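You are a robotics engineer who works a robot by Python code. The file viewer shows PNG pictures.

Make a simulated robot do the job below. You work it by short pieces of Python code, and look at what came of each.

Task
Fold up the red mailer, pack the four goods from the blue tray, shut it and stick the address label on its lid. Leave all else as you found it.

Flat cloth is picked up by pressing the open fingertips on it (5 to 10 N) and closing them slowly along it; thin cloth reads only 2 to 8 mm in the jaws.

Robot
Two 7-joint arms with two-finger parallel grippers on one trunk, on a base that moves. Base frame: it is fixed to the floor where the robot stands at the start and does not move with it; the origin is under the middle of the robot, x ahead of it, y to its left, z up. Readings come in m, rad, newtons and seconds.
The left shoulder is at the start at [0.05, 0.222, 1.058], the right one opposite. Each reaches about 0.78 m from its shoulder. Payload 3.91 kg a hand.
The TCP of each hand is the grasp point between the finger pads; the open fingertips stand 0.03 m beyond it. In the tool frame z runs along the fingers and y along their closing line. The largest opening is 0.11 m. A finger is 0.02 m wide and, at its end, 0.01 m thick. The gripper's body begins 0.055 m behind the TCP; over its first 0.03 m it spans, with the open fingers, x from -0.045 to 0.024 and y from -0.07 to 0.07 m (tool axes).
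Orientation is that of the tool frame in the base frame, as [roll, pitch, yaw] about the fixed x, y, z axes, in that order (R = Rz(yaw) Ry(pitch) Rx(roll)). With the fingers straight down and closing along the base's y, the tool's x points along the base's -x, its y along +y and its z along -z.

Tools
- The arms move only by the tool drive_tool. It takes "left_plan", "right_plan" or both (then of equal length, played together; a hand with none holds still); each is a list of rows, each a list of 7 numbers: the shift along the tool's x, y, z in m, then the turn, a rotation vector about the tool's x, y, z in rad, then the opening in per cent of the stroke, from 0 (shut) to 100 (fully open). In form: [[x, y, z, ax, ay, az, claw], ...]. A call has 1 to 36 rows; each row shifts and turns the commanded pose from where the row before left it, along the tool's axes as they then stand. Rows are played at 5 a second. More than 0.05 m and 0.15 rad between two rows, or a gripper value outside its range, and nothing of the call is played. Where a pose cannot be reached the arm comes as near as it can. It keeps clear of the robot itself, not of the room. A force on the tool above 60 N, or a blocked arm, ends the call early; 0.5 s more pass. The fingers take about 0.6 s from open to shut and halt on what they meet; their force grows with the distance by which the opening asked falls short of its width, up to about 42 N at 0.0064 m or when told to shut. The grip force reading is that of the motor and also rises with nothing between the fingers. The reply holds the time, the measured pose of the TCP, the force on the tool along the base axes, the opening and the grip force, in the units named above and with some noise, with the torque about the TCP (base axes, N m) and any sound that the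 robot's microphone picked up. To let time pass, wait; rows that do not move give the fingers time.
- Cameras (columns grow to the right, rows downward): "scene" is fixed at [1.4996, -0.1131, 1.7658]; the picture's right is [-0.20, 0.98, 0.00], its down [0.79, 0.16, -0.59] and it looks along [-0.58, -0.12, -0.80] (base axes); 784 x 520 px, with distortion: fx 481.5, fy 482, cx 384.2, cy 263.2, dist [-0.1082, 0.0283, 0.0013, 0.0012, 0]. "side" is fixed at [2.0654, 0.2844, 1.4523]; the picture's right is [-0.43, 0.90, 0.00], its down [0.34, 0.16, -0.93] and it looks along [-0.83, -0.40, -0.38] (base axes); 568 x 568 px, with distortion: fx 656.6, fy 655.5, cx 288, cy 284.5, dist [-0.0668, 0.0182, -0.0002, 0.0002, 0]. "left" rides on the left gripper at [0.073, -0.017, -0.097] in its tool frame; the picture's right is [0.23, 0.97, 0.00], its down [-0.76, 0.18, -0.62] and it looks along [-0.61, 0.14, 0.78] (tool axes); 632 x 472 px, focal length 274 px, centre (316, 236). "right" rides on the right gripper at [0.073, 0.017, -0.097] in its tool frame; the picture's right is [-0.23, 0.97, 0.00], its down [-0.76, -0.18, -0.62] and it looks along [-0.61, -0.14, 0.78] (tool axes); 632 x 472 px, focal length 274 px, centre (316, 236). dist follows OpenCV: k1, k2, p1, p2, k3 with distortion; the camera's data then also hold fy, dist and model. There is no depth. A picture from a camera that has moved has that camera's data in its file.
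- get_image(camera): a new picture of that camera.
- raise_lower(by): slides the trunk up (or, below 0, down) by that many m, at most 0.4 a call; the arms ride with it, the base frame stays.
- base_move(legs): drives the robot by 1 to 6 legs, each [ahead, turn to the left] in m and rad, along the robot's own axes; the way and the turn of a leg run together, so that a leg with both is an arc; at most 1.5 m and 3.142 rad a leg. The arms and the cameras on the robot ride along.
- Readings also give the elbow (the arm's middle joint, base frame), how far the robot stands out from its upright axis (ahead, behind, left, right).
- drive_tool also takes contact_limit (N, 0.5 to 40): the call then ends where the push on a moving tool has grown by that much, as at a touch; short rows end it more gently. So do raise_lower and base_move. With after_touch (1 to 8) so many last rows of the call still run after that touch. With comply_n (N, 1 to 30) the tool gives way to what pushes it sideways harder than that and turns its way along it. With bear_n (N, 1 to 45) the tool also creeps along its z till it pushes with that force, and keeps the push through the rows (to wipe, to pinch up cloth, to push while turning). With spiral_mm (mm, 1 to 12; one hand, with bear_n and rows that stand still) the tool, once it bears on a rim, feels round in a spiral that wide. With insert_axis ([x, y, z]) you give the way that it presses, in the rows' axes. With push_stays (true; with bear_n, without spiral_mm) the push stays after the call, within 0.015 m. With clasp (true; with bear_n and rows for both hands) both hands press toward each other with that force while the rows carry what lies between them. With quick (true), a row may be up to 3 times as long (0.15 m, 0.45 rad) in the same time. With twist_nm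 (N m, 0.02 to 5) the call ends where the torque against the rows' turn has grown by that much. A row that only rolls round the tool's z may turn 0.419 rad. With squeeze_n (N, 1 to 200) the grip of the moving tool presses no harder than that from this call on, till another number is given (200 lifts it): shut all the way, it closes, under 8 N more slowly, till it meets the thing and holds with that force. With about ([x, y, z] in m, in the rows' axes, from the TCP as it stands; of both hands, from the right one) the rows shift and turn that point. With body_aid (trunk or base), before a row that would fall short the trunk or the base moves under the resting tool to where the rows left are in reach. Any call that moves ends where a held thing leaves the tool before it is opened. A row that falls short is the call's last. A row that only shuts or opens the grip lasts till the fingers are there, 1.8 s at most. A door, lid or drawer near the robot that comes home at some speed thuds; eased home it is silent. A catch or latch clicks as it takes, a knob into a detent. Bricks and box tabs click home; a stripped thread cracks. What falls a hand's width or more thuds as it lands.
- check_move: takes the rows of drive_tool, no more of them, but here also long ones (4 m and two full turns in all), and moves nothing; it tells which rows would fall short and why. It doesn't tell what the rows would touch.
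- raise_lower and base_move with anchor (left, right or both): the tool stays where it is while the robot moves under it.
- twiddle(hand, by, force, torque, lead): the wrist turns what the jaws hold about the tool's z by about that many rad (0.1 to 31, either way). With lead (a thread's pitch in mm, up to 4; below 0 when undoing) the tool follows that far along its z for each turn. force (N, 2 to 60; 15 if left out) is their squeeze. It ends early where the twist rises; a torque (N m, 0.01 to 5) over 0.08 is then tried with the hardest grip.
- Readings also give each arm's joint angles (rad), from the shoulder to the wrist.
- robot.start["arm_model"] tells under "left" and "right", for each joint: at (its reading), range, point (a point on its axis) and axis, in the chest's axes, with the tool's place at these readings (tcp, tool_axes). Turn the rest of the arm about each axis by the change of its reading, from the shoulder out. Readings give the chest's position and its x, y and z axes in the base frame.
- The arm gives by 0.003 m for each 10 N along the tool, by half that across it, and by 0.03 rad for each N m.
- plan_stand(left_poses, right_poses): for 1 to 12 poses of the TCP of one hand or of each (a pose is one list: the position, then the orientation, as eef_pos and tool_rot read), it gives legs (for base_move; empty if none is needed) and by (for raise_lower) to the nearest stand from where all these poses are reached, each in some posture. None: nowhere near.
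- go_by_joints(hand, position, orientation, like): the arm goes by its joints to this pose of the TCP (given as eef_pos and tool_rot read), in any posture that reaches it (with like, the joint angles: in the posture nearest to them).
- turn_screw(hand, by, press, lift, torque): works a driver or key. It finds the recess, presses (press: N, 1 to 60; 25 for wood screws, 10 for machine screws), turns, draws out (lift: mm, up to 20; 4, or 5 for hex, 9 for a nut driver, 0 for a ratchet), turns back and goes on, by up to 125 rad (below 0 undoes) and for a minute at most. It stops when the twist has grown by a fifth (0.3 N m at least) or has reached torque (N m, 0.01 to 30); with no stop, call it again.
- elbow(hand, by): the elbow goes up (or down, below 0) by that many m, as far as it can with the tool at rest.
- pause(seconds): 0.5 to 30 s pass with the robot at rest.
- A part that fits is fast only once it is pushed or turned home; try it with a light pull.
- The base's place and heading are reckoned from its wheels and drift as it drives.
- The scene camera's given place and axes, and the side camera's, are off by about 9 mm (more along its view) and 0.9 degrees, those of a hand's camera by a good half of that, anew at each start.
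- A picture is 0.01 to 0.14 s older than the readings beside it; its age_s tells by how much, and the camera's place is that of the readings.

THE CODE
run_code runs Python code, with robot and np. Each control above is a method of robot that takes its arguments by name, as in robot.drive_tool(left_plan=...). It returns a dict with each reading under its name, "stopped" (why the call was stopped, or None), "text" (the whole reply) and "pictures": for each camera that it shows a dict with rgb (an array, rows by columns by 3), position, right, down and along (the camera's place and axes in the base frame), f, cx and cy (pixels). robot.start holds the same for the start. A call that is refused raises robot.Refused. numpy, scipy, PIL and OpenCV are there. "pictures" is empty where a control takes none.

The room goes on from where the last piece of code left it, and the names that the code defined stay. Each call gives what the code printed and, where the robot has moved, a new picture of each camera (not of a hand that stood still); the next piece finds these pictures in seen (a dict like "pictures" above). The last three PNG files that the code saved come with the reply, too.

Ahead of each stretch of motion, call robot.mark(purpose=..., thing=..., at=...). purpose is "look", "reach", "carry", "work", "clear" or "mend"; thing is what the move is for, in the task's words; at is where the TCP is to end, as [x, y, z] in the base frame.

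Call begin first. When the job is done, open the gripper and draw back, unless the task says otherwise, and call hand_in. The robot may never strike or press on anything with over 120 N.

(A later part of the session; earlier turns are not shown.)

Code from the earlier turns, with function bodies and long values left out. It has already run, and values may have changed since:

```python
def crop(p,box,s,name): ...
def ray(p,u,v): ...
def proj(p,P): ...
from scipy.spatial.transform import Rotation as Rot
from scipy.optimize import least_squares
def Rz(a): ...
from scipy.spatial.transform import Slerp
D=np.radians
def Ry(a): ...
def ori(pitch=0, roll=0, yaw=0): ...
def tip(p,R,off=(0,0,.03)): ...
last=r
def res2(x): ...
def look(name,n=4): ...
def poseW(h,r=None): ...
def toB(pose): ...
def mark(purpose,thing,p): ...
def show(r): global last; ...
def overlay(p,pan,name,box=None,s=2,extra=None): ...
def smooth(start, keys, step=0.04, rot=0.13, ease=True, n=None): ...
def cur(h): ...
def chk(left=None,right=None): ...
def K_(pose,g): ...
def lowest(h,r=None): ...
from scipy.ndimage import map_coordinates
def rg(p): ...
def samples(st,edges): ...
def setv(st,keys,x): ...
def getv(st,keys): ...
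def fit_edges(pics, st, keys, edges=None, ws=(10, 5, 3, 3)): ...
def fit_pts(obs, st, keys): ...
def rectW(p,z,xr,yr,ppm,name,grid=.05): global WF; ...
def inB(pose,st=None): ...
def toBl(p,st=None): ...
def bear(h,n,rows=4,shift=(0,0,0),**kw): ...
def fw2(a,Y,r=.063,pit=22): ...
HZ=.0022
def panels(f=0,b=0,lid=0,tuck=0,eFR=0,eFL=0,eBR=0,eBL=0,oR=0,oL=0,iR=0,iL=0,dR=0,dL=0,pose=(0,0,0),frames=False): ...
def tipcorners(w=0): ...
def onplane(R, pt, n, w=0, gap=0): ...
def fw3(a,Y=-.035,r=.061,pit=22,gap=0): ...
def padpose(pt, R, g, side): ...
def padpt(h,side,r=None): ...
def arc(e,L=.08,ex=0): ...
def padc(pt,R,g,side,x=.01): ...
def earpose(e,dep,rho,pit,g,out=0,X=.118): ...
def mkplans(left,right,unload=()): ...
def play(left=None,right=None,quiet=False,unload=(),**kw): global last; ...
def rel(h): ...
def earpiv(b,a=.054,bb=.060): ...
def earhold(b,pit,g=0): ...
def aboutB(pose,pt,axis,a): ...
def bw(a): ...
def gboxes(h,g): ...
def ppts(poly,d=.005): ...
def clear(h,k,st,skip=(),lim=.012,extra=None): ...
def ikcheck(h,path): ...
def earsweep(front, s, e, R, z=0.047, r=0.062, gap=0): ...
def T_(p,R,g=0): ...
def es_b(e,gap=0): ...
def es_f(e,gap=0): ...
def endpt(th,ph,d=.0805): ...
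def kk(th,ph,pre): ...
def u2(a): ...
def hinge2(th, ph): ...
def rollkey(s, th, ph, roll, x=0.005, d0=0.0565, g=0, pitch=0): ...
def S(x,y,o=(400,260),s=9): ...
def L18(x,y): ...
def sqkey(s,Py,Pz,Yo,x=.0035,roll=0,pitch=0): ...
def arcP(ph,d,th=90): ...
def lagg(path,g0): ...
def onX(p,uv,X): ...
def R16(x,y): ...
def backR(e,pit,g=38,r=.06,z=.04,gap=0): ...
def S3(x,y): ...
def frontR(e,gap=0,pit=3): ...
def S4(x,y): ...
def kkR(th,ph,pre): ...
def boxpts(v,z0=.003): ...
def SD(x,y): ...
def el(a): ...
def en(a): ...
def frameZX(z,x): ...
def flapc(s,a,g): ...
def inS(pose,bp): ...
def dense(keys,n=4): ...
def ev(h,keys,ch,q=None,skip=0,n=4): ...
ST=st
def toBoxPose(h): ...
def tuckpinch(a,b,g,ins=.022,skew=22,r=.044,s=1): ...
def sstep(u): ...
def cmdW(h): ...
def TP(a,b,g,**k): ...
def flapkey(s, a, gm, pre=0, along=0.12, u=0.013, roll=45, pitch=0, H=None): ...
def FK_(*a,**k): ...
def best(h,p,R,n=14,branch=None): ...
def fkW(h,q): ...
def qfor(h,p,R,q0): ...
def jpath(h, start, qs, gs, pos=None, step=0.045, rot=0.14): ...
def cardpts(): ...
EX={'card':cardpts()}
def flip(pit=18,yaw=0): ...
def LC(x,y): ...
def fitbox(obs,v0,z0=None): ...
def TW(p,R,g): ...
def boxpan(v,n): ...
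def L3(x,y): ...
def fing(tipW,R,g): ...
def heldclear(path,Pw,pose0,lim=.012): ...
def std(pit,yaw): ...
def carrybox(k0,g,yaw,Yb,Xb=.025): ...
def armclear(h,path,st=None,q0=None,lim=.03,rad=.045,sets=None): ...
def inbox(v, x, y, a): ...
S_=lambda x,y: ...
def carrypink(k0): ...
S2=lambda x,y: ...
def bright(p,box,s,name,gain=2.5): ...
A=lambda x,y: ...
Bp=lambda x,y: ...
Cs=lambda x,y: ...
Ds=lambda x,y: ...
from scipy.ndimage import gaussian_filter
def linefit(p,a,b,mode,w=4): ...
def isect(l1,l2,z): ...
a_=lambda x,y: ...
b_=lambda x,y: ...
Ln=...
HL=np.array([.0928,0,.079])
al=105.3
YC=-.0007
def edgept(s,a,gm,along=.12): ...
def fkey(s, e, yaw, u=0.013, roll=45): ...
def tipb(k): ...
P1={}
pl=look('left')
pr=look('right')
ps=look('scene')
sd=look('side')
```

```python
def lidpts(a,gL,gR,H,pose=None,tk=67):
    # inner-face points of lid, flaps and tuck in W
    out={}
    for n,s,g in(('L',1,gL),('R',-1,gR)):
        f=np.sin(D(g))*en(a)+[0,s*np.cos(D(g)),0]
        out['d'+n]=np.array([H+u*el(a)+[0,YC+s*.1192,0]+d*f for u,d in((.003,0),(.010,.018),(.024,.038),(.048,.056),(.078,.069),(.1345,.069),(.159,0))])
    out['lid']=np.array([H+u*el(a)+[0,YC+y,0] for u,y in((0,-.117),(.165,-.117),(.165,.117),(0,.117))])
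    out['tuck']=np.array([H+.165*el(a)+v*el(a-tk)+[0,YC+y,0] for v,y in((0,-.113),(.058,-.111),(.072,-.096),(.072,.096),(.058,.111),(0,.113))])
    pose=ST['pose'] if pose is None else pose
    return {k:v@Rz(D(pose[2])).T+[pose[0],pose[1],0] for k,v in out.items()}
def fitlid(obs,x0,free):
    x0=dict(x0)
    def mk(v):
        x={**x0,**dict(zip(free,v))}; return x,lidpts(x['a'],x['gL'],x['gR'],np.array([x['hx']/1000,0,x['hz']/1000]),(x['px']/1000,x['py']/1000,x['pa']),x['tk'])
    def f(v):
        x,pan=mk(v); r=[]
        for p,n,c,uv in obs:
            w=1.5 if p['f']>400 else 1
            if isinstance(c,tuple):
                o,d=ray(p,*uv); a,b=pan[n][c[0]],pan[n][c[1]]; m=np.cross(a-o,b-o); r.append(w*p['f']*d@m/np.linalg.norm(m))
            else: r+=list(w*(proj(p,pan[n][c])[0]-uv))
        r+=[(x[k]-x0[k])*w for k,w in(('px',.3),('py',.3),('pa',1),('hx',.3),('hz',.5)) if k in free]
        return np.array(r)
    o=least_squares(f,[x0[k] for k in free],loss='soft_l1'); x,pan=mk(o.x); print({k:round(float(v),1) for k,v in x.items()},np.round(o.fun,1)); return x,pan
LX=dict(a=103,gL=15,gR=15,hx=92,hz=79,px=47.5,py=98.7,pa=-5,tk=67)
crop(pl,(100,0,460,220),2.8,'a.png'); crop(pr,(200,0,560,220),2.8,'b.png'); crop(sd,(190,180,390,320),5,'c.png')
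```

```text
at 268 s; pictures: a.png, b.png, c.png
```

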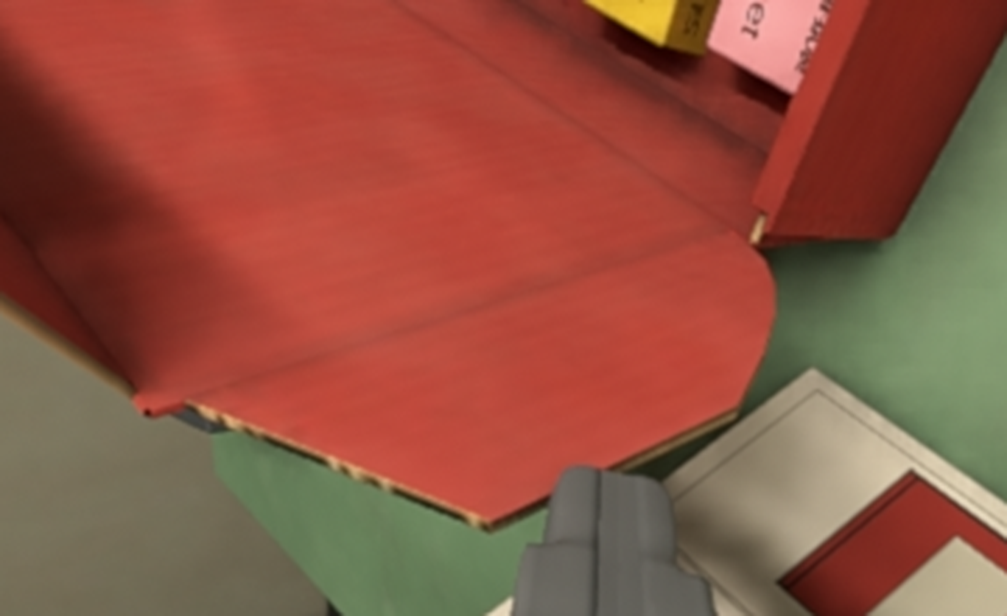

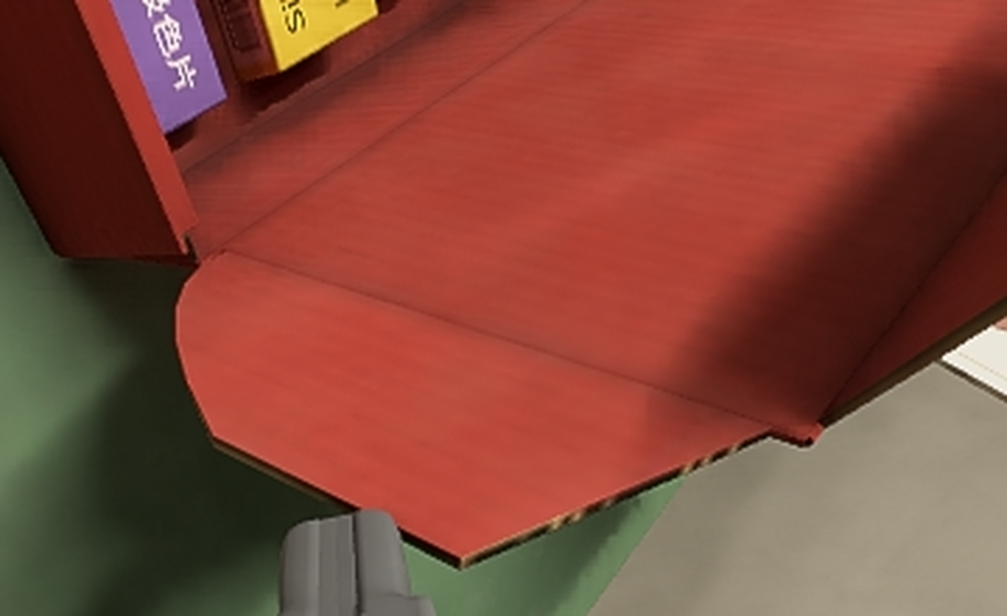

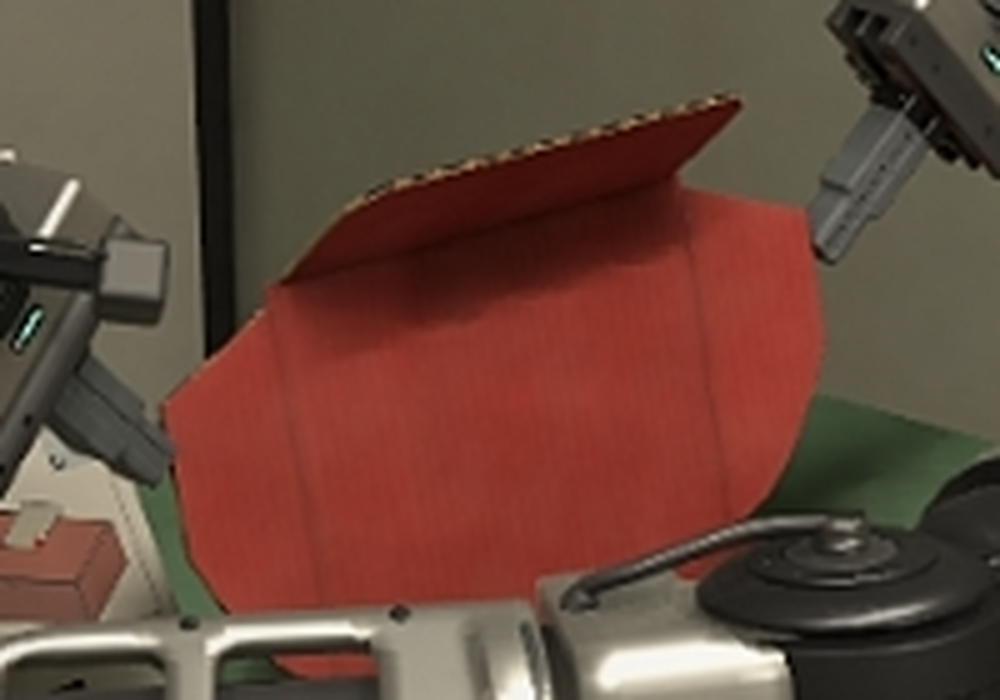

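```python
a_=lambda x,y:S(x,y,(100,0),2.8); b_=lambda x,y:S(x,y,(200,0),2.8); c_=lambda x,y:S(x,y,(190,180),5); d_=lambda x,y:S(x,y,(280,150),4.5)
obs=[(pl,'dL',5,a_(488,520)),(pl,'dL',4,a_(737,410)),(pl,'dL',6,a_(188,402)),(pl,'dL',(0,6),a_(700,238)),(pl,'dL',(0,6),a_(400,332)),(pl,'lid',(0,3),a_(420,18)),(pl,'lid',(0,3),a_(700,208)),
(pr,'dR',5,b_(461,558)),(pr,'dR',4,b_(214,436)),(pr,'dR',6,b_(768,433)),(pr,'dR',(0,6),b_(240,254)),(pr,'dR',(0,6),b_(600,372)),(pr,'lid',(0,3),b_(230,236)),(pr,'lid',(0,3),b_(560,18)),
(sd,'dL',5,c_(165,408)),(sd,'dR',5,c_(806,212)),(sd,'dR',4,c_(826,345)),(sd,'dL',4,c_(190,560)),(sd,'dL',(0,6),c_(318,570)),(sd,'dL',(0,6),c_(277,340)),(sd,'dR',(0,6),c_(690,235)),(sd,'dR',(0,6),c_(724,490)),
(ps,'dL',5,d_(141,696)),(ps,'dR',5,d_(579,154)),(ps,'dR',4,d_(604,248)),(ps,'dL',(0,6),d_(230,630)),(ps,'dR',(0,6),d_(515,292))]
LX,pan=fitlid(obs,LX,['a','gL','gR','hx','hz','px','py','pa'])
for h,s,n in(('left',1,'dL'),('right',-1,'dR')):
    p,R=poseW(h); e0,e1=pan[n][4],pan[n][5]; q0=R.T@(e0-p); q1=R.T@(e1-p)
    # point of the flap's edge nearest to the finger's rounded edge
    c=np.array([-s*.005,.025]); d=(q1-q0)[1:]; u=(c-q0[1:])@d/(d@d); q=q0+u*(q1-q0); print(h,'contact in tool',np.round(q,4),'dist from rounding centre',round(np.linalg.norm(q[1:]-c),4),'along',round(.078+u*.0565,4))
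print(last['left_wrist_force'],last['right_wrist_force'])
```

```text
{'a': 103.8, 'gL': 10.5, 'gR': 9.2, 'hx': 91.4, 'hz': 78.5, 'px': 46.8, 'py': 98.3, 'pa': -5.1, 'tk': 67.0} [ 6.5  0.3  0.9 -0.1  1.3  0.5  1.3  1.5  0.5  1.5 -1.1 -0.2  3.5  1.3
  1.4 -0.1 -0.4 -0.9 -0.4 -0.2  0.  -0.9  3.7 -0.8  2.7 -4.4  0.4 -3.8
 -0.1 -0.3 -1.9 -2.8  0.2  1.1  4.  -1.3  1.7 -3.6 -2.5 -0.8 -0.2 -0.1
 -0.1 -0.2 -0.2]
left contact in tool [ 0.0061 -0.007   0.0272] dist from rounding centre 0.003 along 0.1198
right contact in tool [0.0064 0.0078 0.028 ] dist from rounding centre 0.0041 along 0.1207
[7.7, -4.1, 2.9] [-7.2, 0.6, 3.9]
at 268 s; pictures: none, as the robot has not moved
```

```python
HL=np.array([.0914,0,.0788])
def fk2(s,a,gm,yaw,along=.120,xt=.006,H=None):
    H=HL if H is None else H
    M=Rz(D(s*yaw)); R=M@ori(0,-s*45,0); f=np.sin(D(gm))*en(a)+[0,s*np.cos(D(gm)),0]; no=-np.cos(D(gm))*en(a)+[0,s*np.sin(D(gm)),0]
    B_=H+along*el(a)+[0,YC+s*.1192,0]+.0022*no
    if gm<=89: cc=B_+.069*f+M@np.array([xt,s*.0035,0])
    else: cc=B_+(.069-.01-xt)*f+M@np.array([-.01,s*.0035,0])
    return K_(inB(tip(cc,R,(0,-s*.005,.025))),0)
seq=[(103.5,17,8),(103,26,8),(102.5,36,7),(102,46,6),(101,56,4.5),(99.5,66,3),(97,75,1.5),(94,83,0),(91,88.9,0),(88,91.5,0)]
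P2={h:[fk2(s,*x) for x in seq] for h,s in(('left',1),('right',-1))}
for h,s in(('left',1),('right',-1)):
    print(h,tipb(cur(h)),'model now',tipb(fk2(s,103.8,10,8))); print(np.array([tipb(k) for k in P2[h]]))
    for k,x in zip(P2[h],seq):
        st={**ST,'lid':180-x[0]-ST['b'],'dL':x[1],'dR':x[1]}; c=clear(h,k,st,skip=('dL','dR'),lim=.02,extra=EX); c+=[z for z in clear(h,k,st,lim=.008) if 'tip' not in z[1]]
        if c: print(x,c)
chk(**P2)
```

```text
left [0.113  0.1896 0.1909] model now [0.1159 0.1911 0.1906]
[[0.1073 0.1894 0.1926]
 [0.0963 0.1858 0.195 ]
 [0.085  0.1798 0.1973]
 [0.0749 0.1721 0.1991]
 [0.0651 0.1629 0.2002]
 [0.0557 0.1524 0.2003]
 [0.0463 0.1421 0.1989]
 [0.0377 0.1326 0.1962]
 [0.0306 0.1255 0.1929]
 [0.0242 0.1228 0.1898]]
(103.5, 17, 8) [('dL', 'f-', 7)]
(103, 26, 8) [('dL', 'f-', 7)]
(102.5, 36, 7) [('dL', 'f-', 7)]
(102, 46, 6) [('dL', 'f-', 8)]
(101, 56, 4.5) [('dL', 'f-', 8)]
(99.5, 66, 3) [('dL', 'f-', 8)]
(91, 88.9, 0) [('dL', 'f-', 8)]
right [ 0.1141 -0.1936  0.1915] model now [ 0.1159 -0.1925  0.1906]
[[ 0.1073 -0.1908  0.1926]
 [ 0.0963 -0.1872  0.195 ]
 [ 0.085  -0.1812  0.1973]
 [ 0.0749 -0.1735  0.1991]
 [ 0.0651 -0.1643  0.2002]
 [ 0.0557 -0.1538  0.2003]
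 [ 0.0463 -0.1435  0.1989]
 [ 0.0377 -0.134   0.1962]
 [ 0.0306 -0.1269  0.1929]
 [ 0.0242 -0.1242  0.1898]]
check: every row is in reach
at 268 s; pictures: scene, side
```

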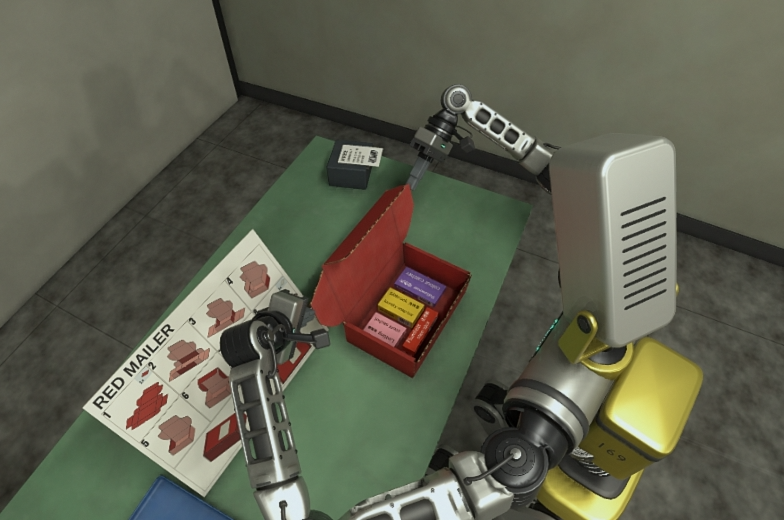

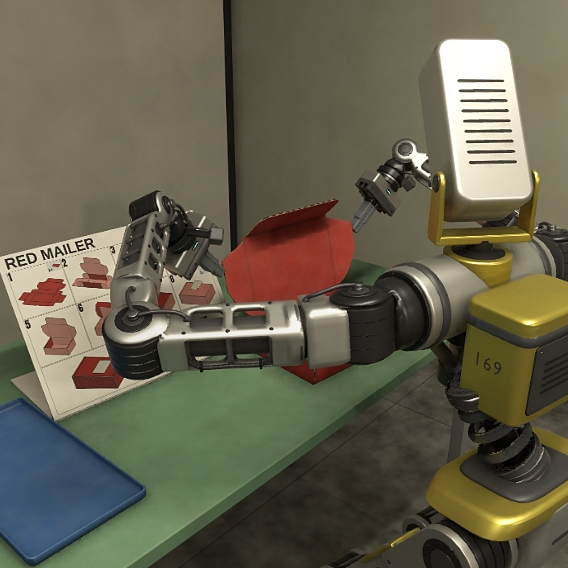

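```python
mark('work','dust flaps of the mailer lid',P2['left'][-1][0])
r=play(**P2); rel('left'); rel('right')
pl=look('left'); pr=look('right'); ps=look('scene'); sd=look('side')
pan=lidpts(88,91.5,91.5,HL); pan.update({k:v for k,v in panels(**ST).items() if k in('oL','oR','front')})
overlay(pl,pan,'a.png',s=1.6); overlay(pr,pan,'b.png',s=1.6); overlay(ps,pan,'c.png',box=(280,150,500,390),s=4.5)
```

```text
t 270.6 stopped: None
left tcp [0.084  0.238  0.2085] tip [0.082  0.2169 0.1874] F [0.4 1.9 0.1] T [-0.01 -0.04  0.04] open 0.0003 grip 2.6 q [ 1.46  1.07 -1.16  2.01 -1.1   1.18 -2.09]
right tcp [ 0.0579 -0.0458  0.2085] tip [ 0.0596 -0.0247  0.1874] F [ 0.6 -2.9 -1. ] T [-0.07 -0.02 -0.04] open 0.0 grip 32.8 q [ 1.23  0.83 -0.82  1.68  2.01 -1.58  0.74]
  >> left joints allow a turn about the tool's z of: [0.873, -5.236]
  >> right joints allow a turn about the tool's z of: [2.443, -3.84]
  >> stops so far: 1, the hardest at 79 N
left tip in blank [0.0241 0.1208 0.1874] yaw,pitch,roll [ -0.5  -0.1 -45.1]
right tip in blank [ 0.0228 -0.1218  0.1874] yaw,pitch,roll [ 0.3 -0.1 45.1]
at 271 s; pictures: scene, right, left, side, a.png, b.png, c.png
```

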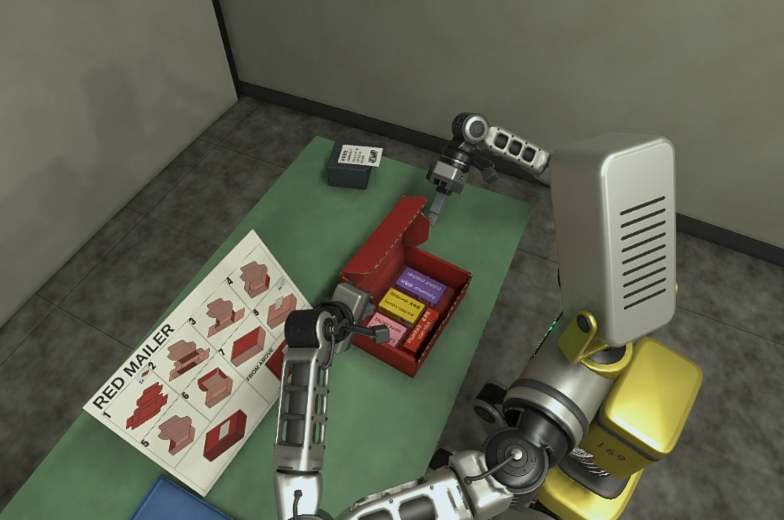

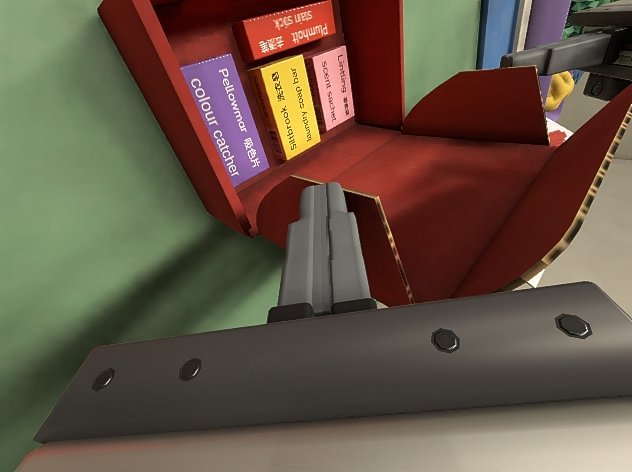

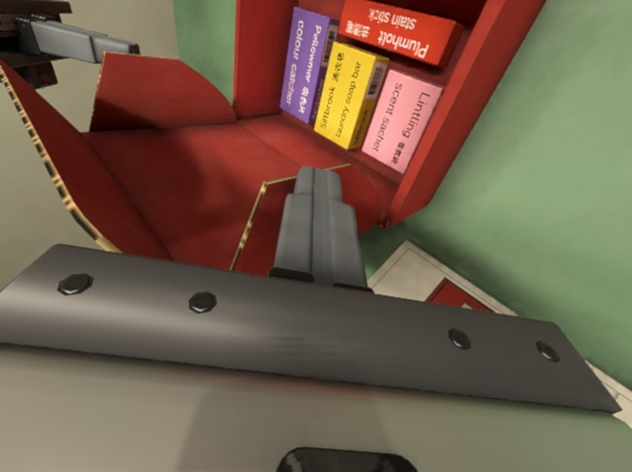

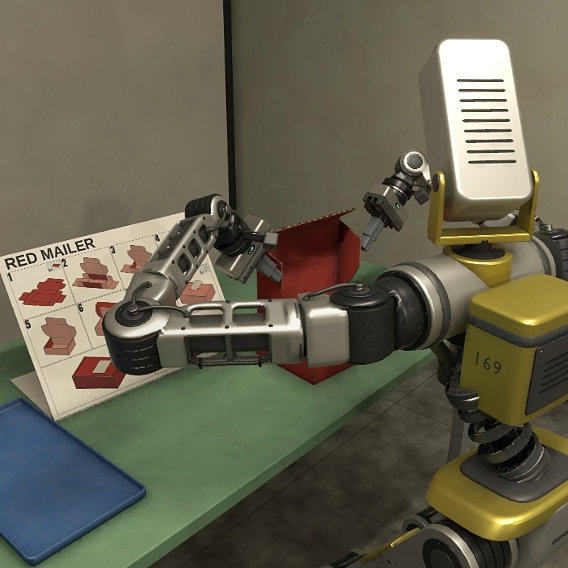

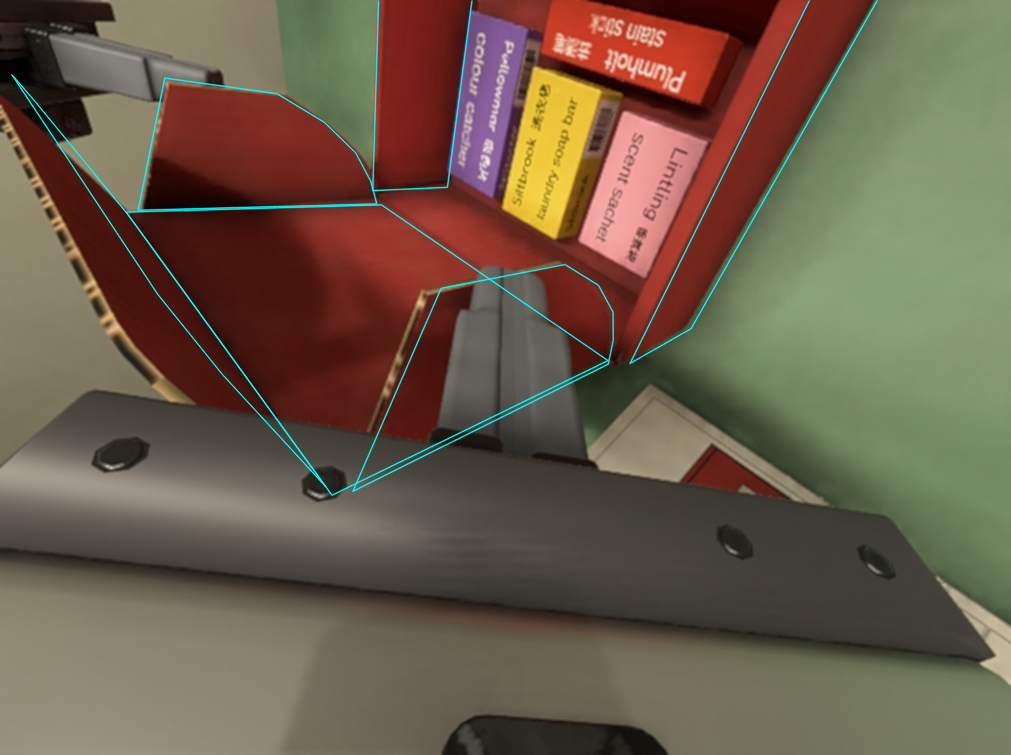

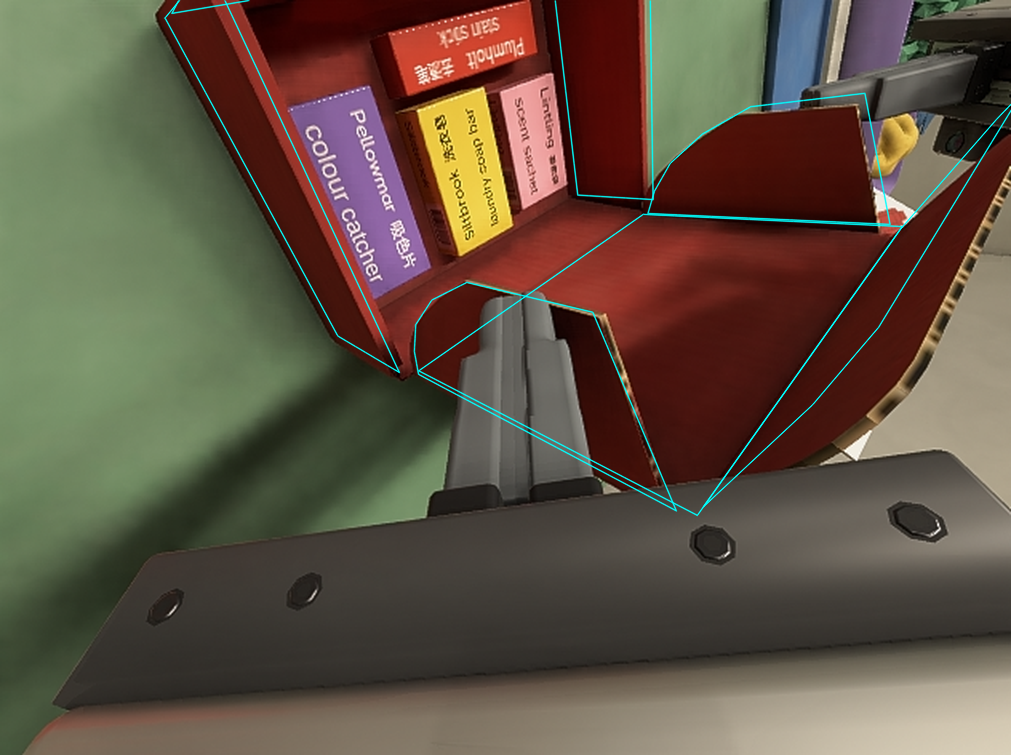

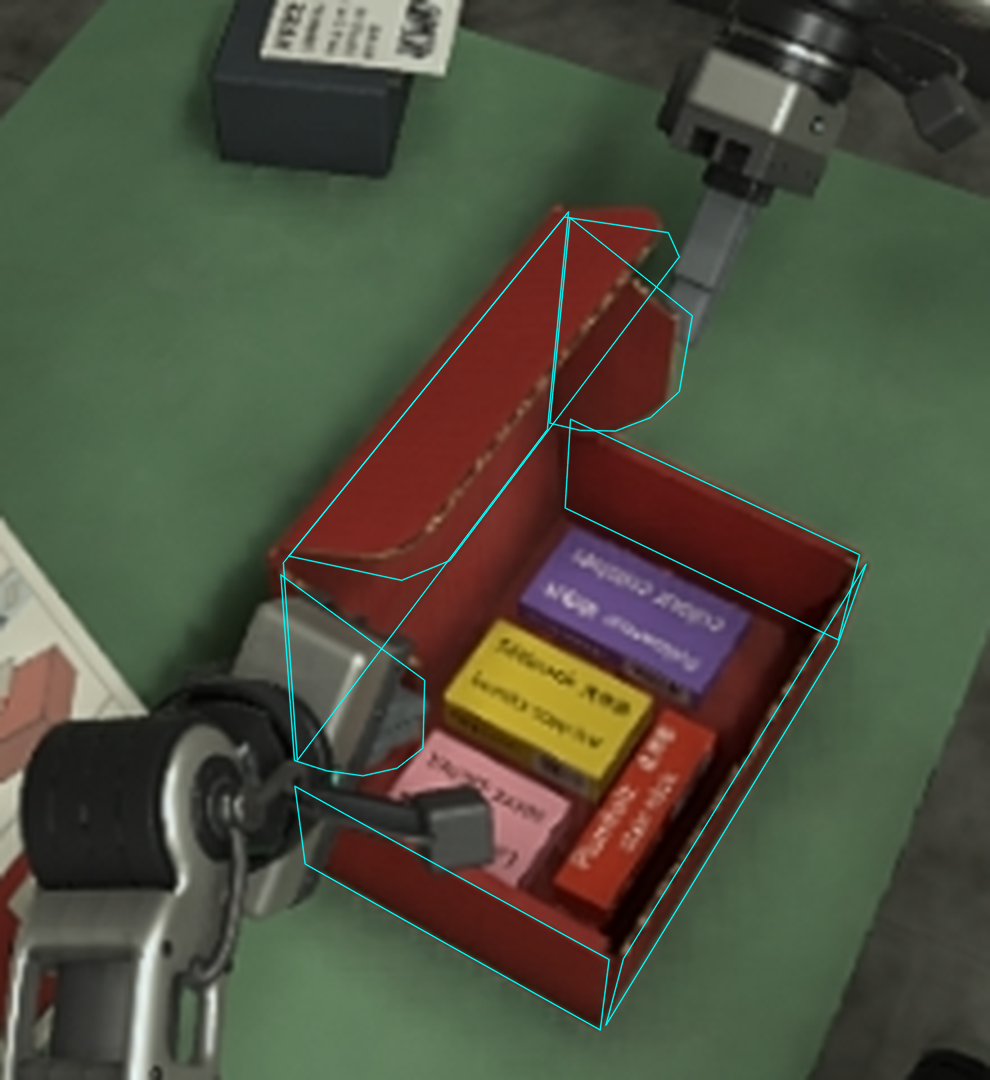

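```python
a_=lambda x,y:S(x,y,(0,0),1.6); d_=lambda x,y:S(x,y,(280,150),4.5)
obs=[(pl,'dL',5,a_(421,292)),(pl,'dL',4,a_(560,263)),(pl,'dR',5,a_(167,84)),(pl,'dR',4,a_(280,95)),(pl,'dR',6,a_(144,209)),(pl,'dR',0,a_(379,195)),
(pr,'dR',5,a_(606,315)),(pr,'dR',4,a_(466,282)),(pr,'dL',5,a_(858,106)),(pr,'dL',4,a_(738,113)),(pr,'dL',6,a_(878,230)),(pr,'dL',0,a_(645,213)),
(ps,'dR',5,d_(680,318)),(ps,'dR',4,d_(668,398)),(ps,'dL',5,d_(416,668)),(ps,'lid',2,d_(274,554)),(ps,'lid',1,d_(560,209)),
(ps,'tuck',(2,3),d_(432,525)),(ps,'tuck',(2,3),d_(640,256)),(pl,'tuck',(2,3),a_(30,170)),(pl,'tuck',(2,3),a_(95,300)),(pr,'tuck',(2,3),a_(925,355)),(pr,'tuck',(2,3),a_(995,200))]
LX.update(a=89,gL=93,gR=93,tk=55)
LX,pan=fitlid(obs,LX,['a','gL','gR','hx','hz','px','py','pa','tk'])
overlay(pl,pan,'a.png',s=1.6); overlay(pr,pan,'b.png',s=1.6); overlay(sd,pan,'c.png',box=(220,170,420,390),s=4.5)
for h,s,n in(('left',1,'dL'),('right',-1,'dR')):
    p,R=poseW(h); print(h,'flap corner in tool',np.round(R.T@(pan[n][5]-p),4),np.round(R.T@(pan[n][4]-p),4))
```

```text
{'a': 90.4, 'gL': 94.7, 'gR': 95.7, 'hx': 90.6, 'hz': 75.7, 'px': 46.0, 'py': 97.1, 'pa': -5.5, 'tk': 59.0} [ 3.5  0.4 -5.4 -0.2  0.5  0.9 -0.6  0.3  0.3  3.  -0.5  2.1 -3.9 -0.2
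  4.3 -1.8  0.1 -0.1  4.7  0.   0.6  2.7 -1.6 -0.2  1.1 -0.2  2.3 -0.9
  2.1 -1.   0.4  0.8  1.1  0.2  0.1  1.  -0.2  0.6 -0.1 -1.5 -0.3 -0.4
 -0.4 -0.2 -1.4]
left flap corner in tool [ 0.0016 -0.0235  0.0205] [0.002  0.0165 0.0604]
right flap corner in tool [0.0022 0.0214 0.0184] [ 0.0025 -0.0186  0.0583]
at 271 s; pictures: a.png, b.png, c.png
```

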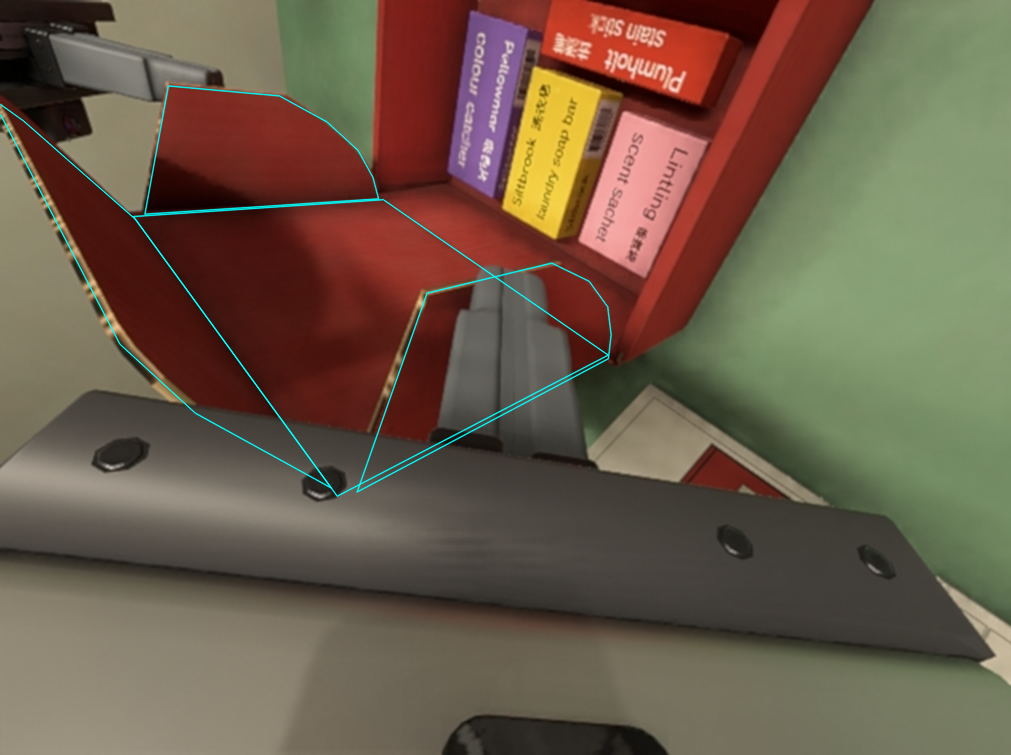

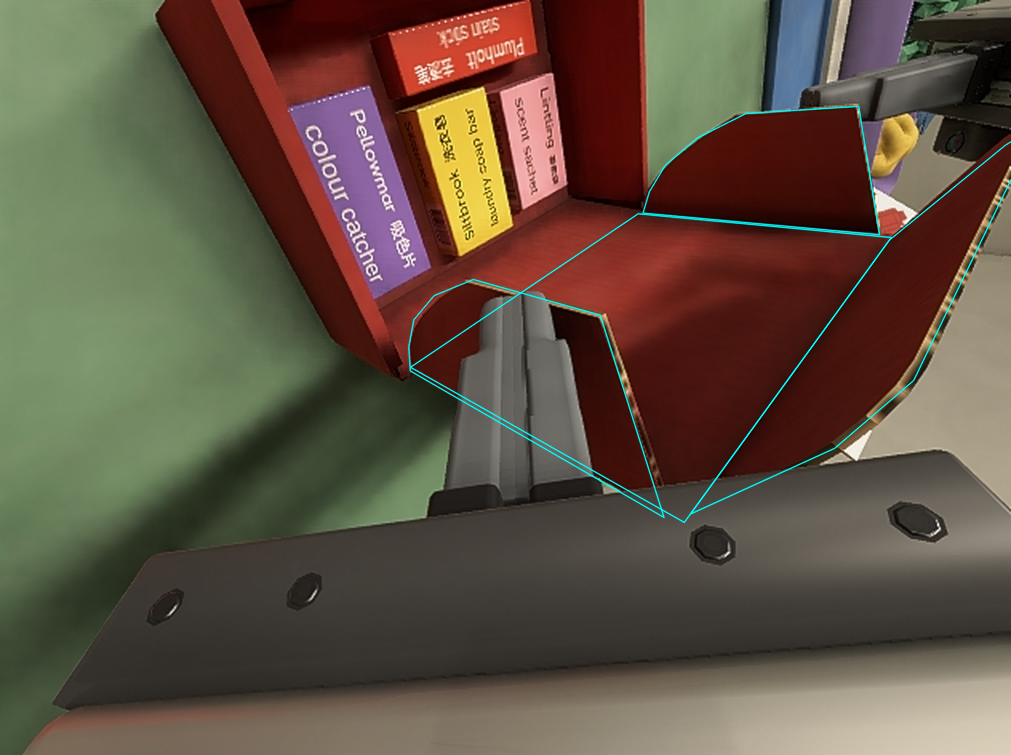

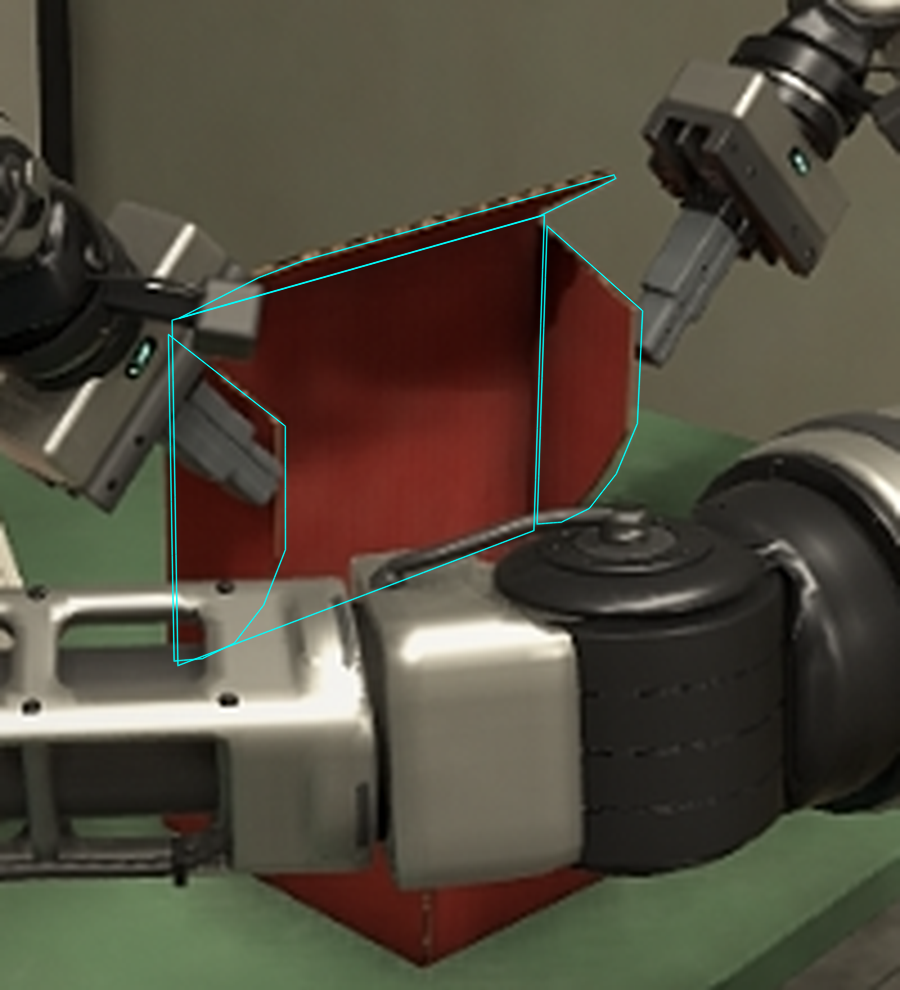

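```python
ST['pose']=(.0463,.0973,-5.4); HL=np.array([.0908,0,.079]); ST['tuck']=59; ST['b']=85
def rotH(q,da,H=None):
    H=HL if H is None else H
    return H+Ry(D(-da))@(q-H)   # da>0 closes the lid
P3={}
for h,s in(('left',1),('right',-1)):
    p,R=poseW(h); c0=toBl(p+R@np.array([-.009,-s*.008,.028])); print(h,c0,rotH(c0,53.5))
    Rn=inB((np.zeros(3),ori(0,-s*45,0)))[1]
    P3[h]=[]
    for da in [2,6,11,16.5,22,27.5,33,38.5,43.5,48,51.5,53.5]:
        c=inB((rotH(c0,da),np.eye(3)))[0]; P3[h].append((c-Rn@np.array([-.009,-s*.008,.028]),Rn,0))
    print(tipb(P3[h][0]),tipb(P3[h][-1]))
    st={**ST,'lid':180-37-85,'dL':95,'dR':95}; print(clear(h,P3[h][-1],st,skip=('dL','dR'),lim=.02,extra=EX))
    ikcheck(h,P3[h])
chk(**P3)
```

```text
left [0.0333 0.1182 0.1944] [-0.0362  0.1182  0.1014]
[0.0203 0.1224 0.1853] [-0.0452  0.1224  0.0943]
[('eFL', 'tip+', 9), ('eFL', 'tip-', 15), ('oL', 'tip+', 6), ('oL', 'tip-', 15), ('iL', 'tip+', 9), ('iL', 'tip-', 12)]
left ik err 0.0002 min margins [1.52 1.34 1.42 0.19 1.53 0.83 0.92] at [ 0 11  0 11 11  0  0]
right [ 0.0336 -0.1158  0.1944] [-0.036  -0.1158  0.1017]
[ 0.0207 -0.1201  0.1853] [-0.045  -0.1201  0.0946]
[('eFR', 'tip+', 16), ('eFR', 'tip-', 9), ('oR', 'tip+', 16), ('oR', 'tip-', 7), ('iR', 'tip+', 12), ('iR', 'tip-', 8)]
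right ik err 0.0002 min margins [1.72 1.27 1.63 0.49 0.79 0.46 2.26] at [ 0  0 10 11  4  0  0]
check: every row is in reach
at 271 s; pictures: scene, side
```

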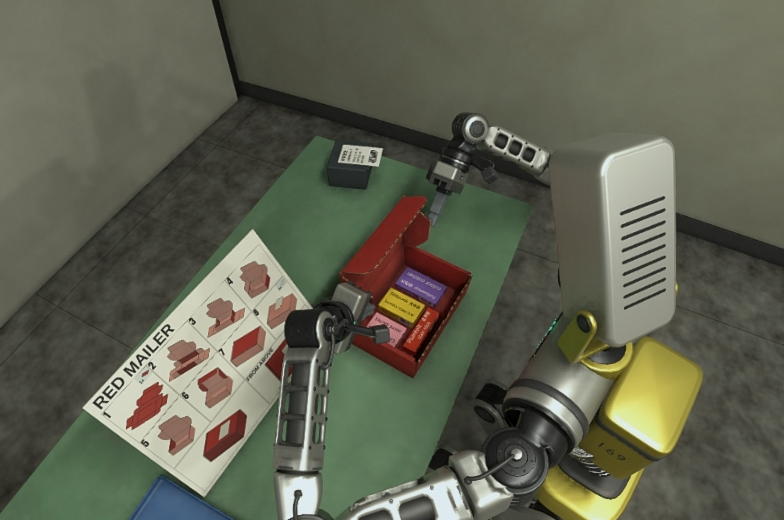

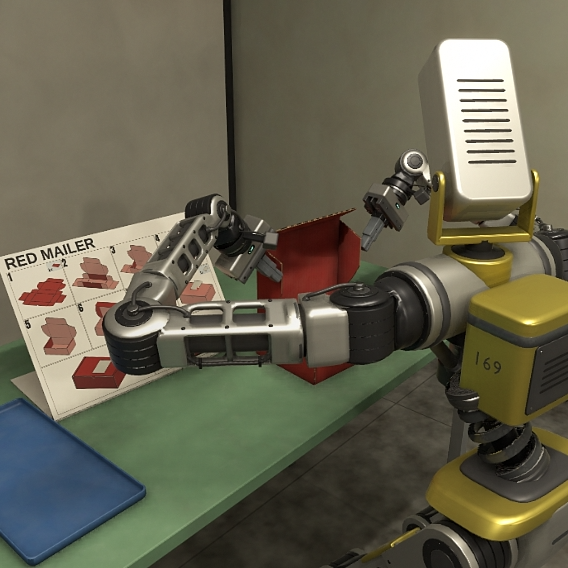

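```python
mark('work','mailer lid',P3['left'][-1][0])
r=play(left=P3['left'][:4],right=P3['right'][:4]); rel('left'); rel('right')
pl=look('left'); pr=look('right')
pan=lidpts(90.4-16.5,95,95,np.array([.0906,0,.0765]),tk=59)
overlay(pl,pan,'a.png',s=1.6); overlay(pr,pan,'b.png',s=1.6)
```

```text
t 271.7 stopped: None
left tcp [0.0525 0.2403 0.1876] tip [0.0505 0.2191 0.1665] F [0.5 0.5 0.7] T [-0.01 -0.01  0.03] open 0.0003 grip 2.7 q [ 1.41  1.15 -1.17  2.15 -1.14  1.1  -2.05]
right tcp [ 0.0263 -0.0436  0.187 ] tip [ 0.0282 -0.0224  0.1659] F [ 0.6 -1.3  0.1] T [ 0.01 -0.03  0.02] open 0.0 grip 32.8 q [ 1.13  0.94 -0.8   1.84  2.02 -1.5   0.77]
  >> left joints allow a turn about the tool's z of: [1.047, -5.236]
  >> right joints allow a turn about the tool's z of: [2.269, -3.84]
  >> stops so far: 1, the hardest at 79 N
left tip in blank [-0.0072  0.1217  0.1665] yaw,pitch,roll [  0.1  -0.1 -45.2]
right tip in blank [-0.0067 -0.1209  0.1659] yaw,pitch,roll [ 0.2 -0.  45.1]
at 272 s; pictures: scene, right, left, side, a.png, b.png
```

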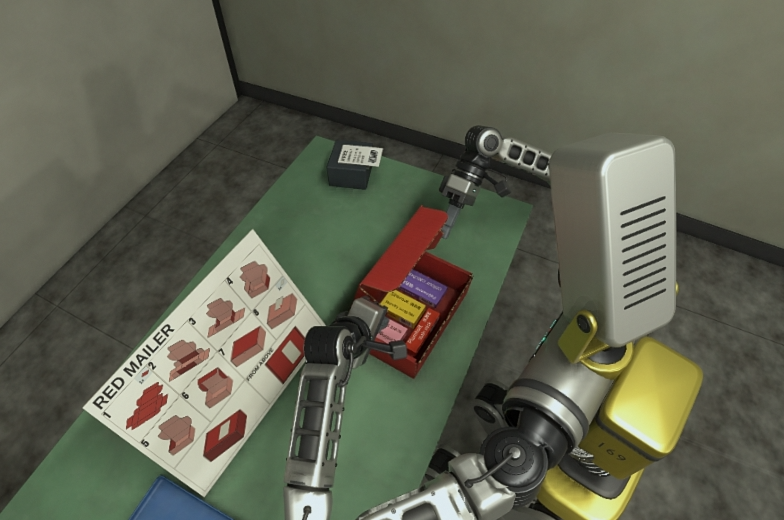

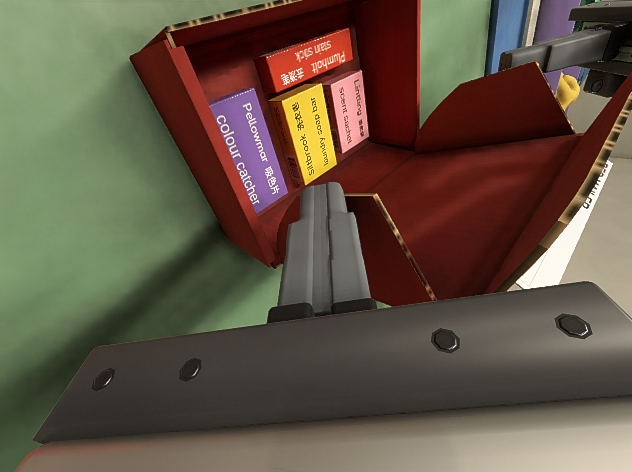

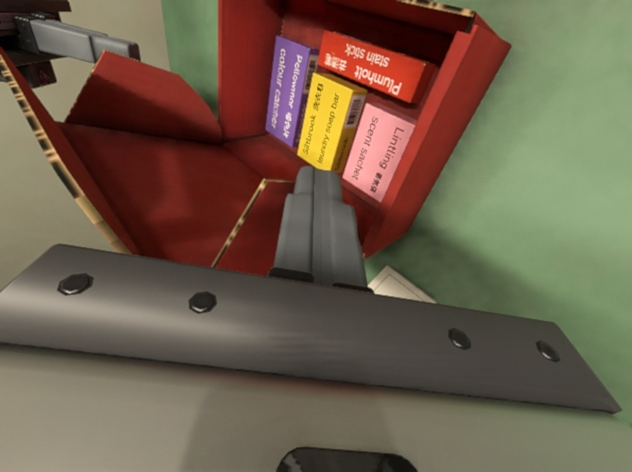

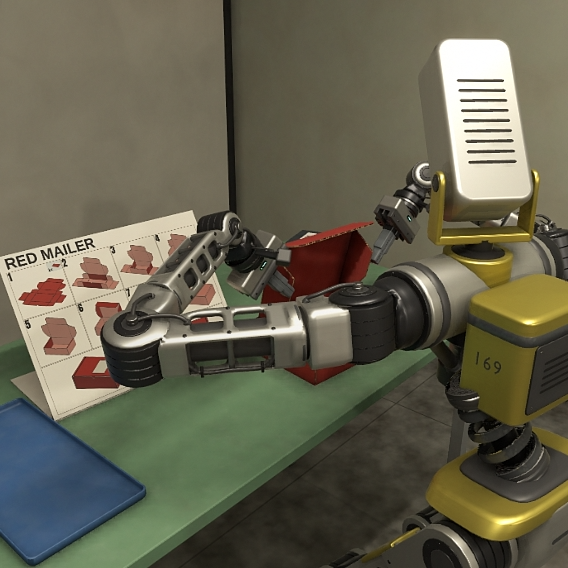

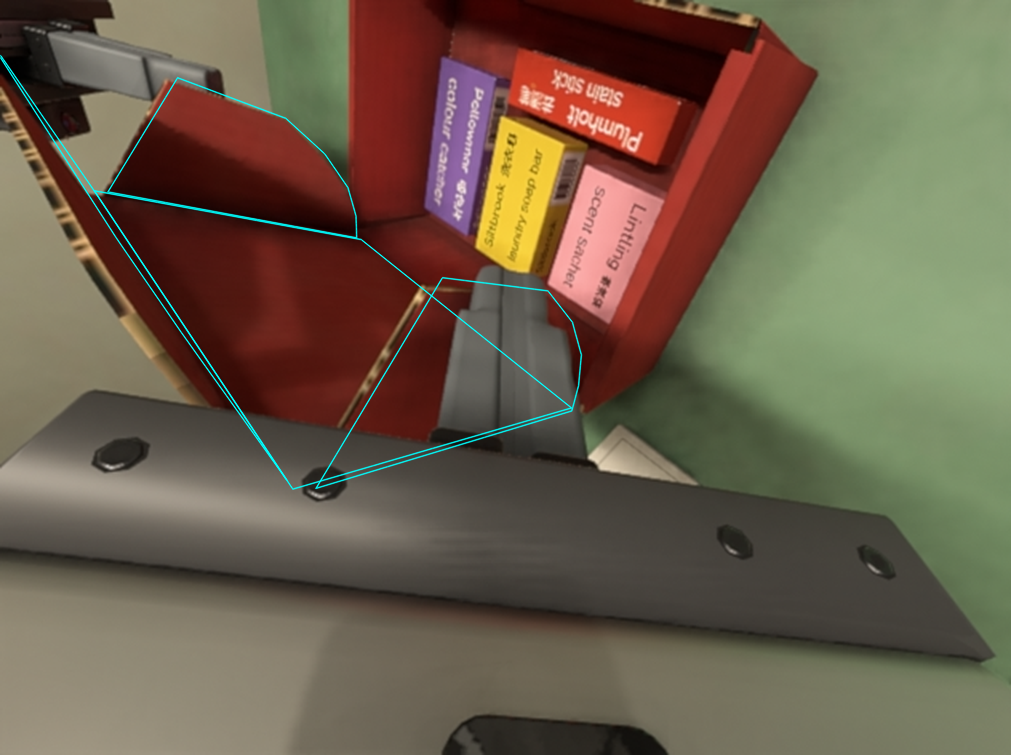

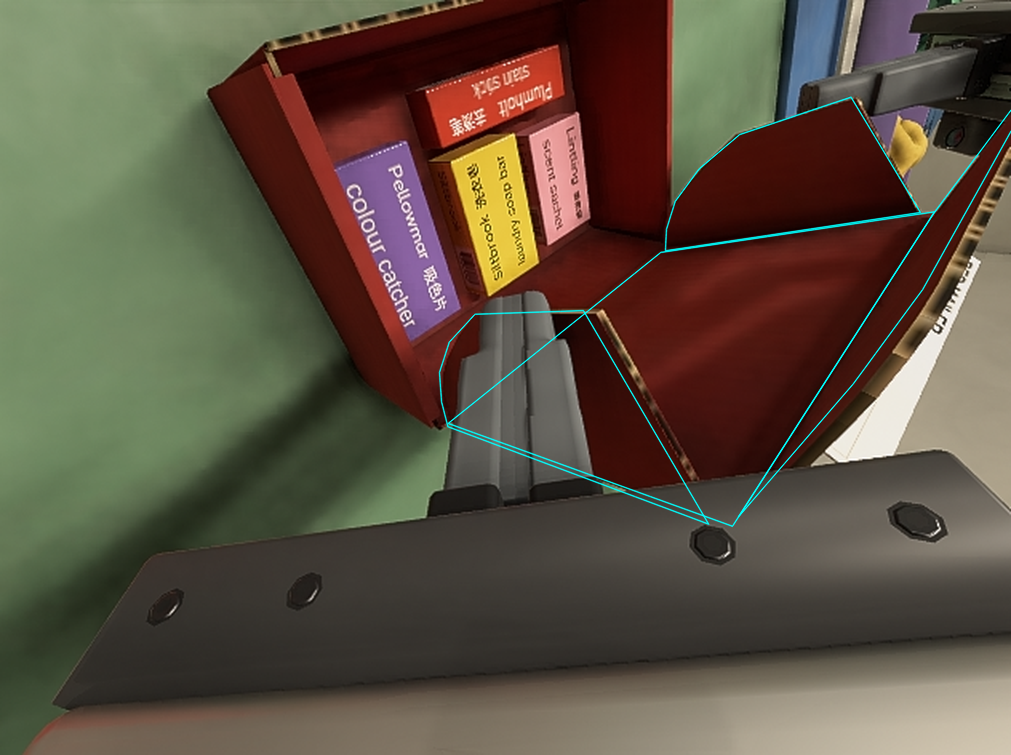

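```python
r=play(left=P3['left'][4:],right=P3['right'][4:]); rel('left'); rel('right')
pl=look('left'); pr=look('right'); ps=look('scene'); sd=look('side')
pan=lidpts(38,95,95,np.array([.0906,0,.079]),tk=55)
overlay(pl,pan,'a.png',s=1.6); overlay(pr,pan,'b.png',s=1.6); overlay(ps,pan,'c.png',box=(320,190,520,400),s=4.5)
```

```text
t 273.8 stopped: None
left tcp [0.0154 0.2443 0.1157] tip [0.0134 0.2231 0.0946] F [-1.4  0.  -0.1] T [ 0.02  0.01 -0.01] open 0.0003 grip 3.1 q [ 1.23  1.24 -1.25  2.32 -1.31  0.92 -2.06]
right tcp [-0.0124 -0.0359  0.1149] tip [-0.0106 -0.0148  0.0938] F [0.4 0.3 0.1] T [ 0.04 -0.02 -0.01] open 0.0 grip 32.3 q [ 0.9   1.07 -0.81  2.02  1.97 -1.33  0.68]
  >> left joints allow a turn about the tool's z of: [0.873, -5.061]
  >> right joints allow a turn about the tool's z of: [2.443, -3.665]
  >> stops so far: 1, the hardest at 79 N
left tip in blank [-0.0446  0.1221  0.0946] yaw,pitch,roll [ -0.   -0.1 -45.2]
right tip in blank [-0.0461 -0.1169  0.0938] yaw,pitch,roll [ 0.3 -0.1 45.1]
at 274 s; pictures: scene, right, left, side, a.png, b.png, c.png
```

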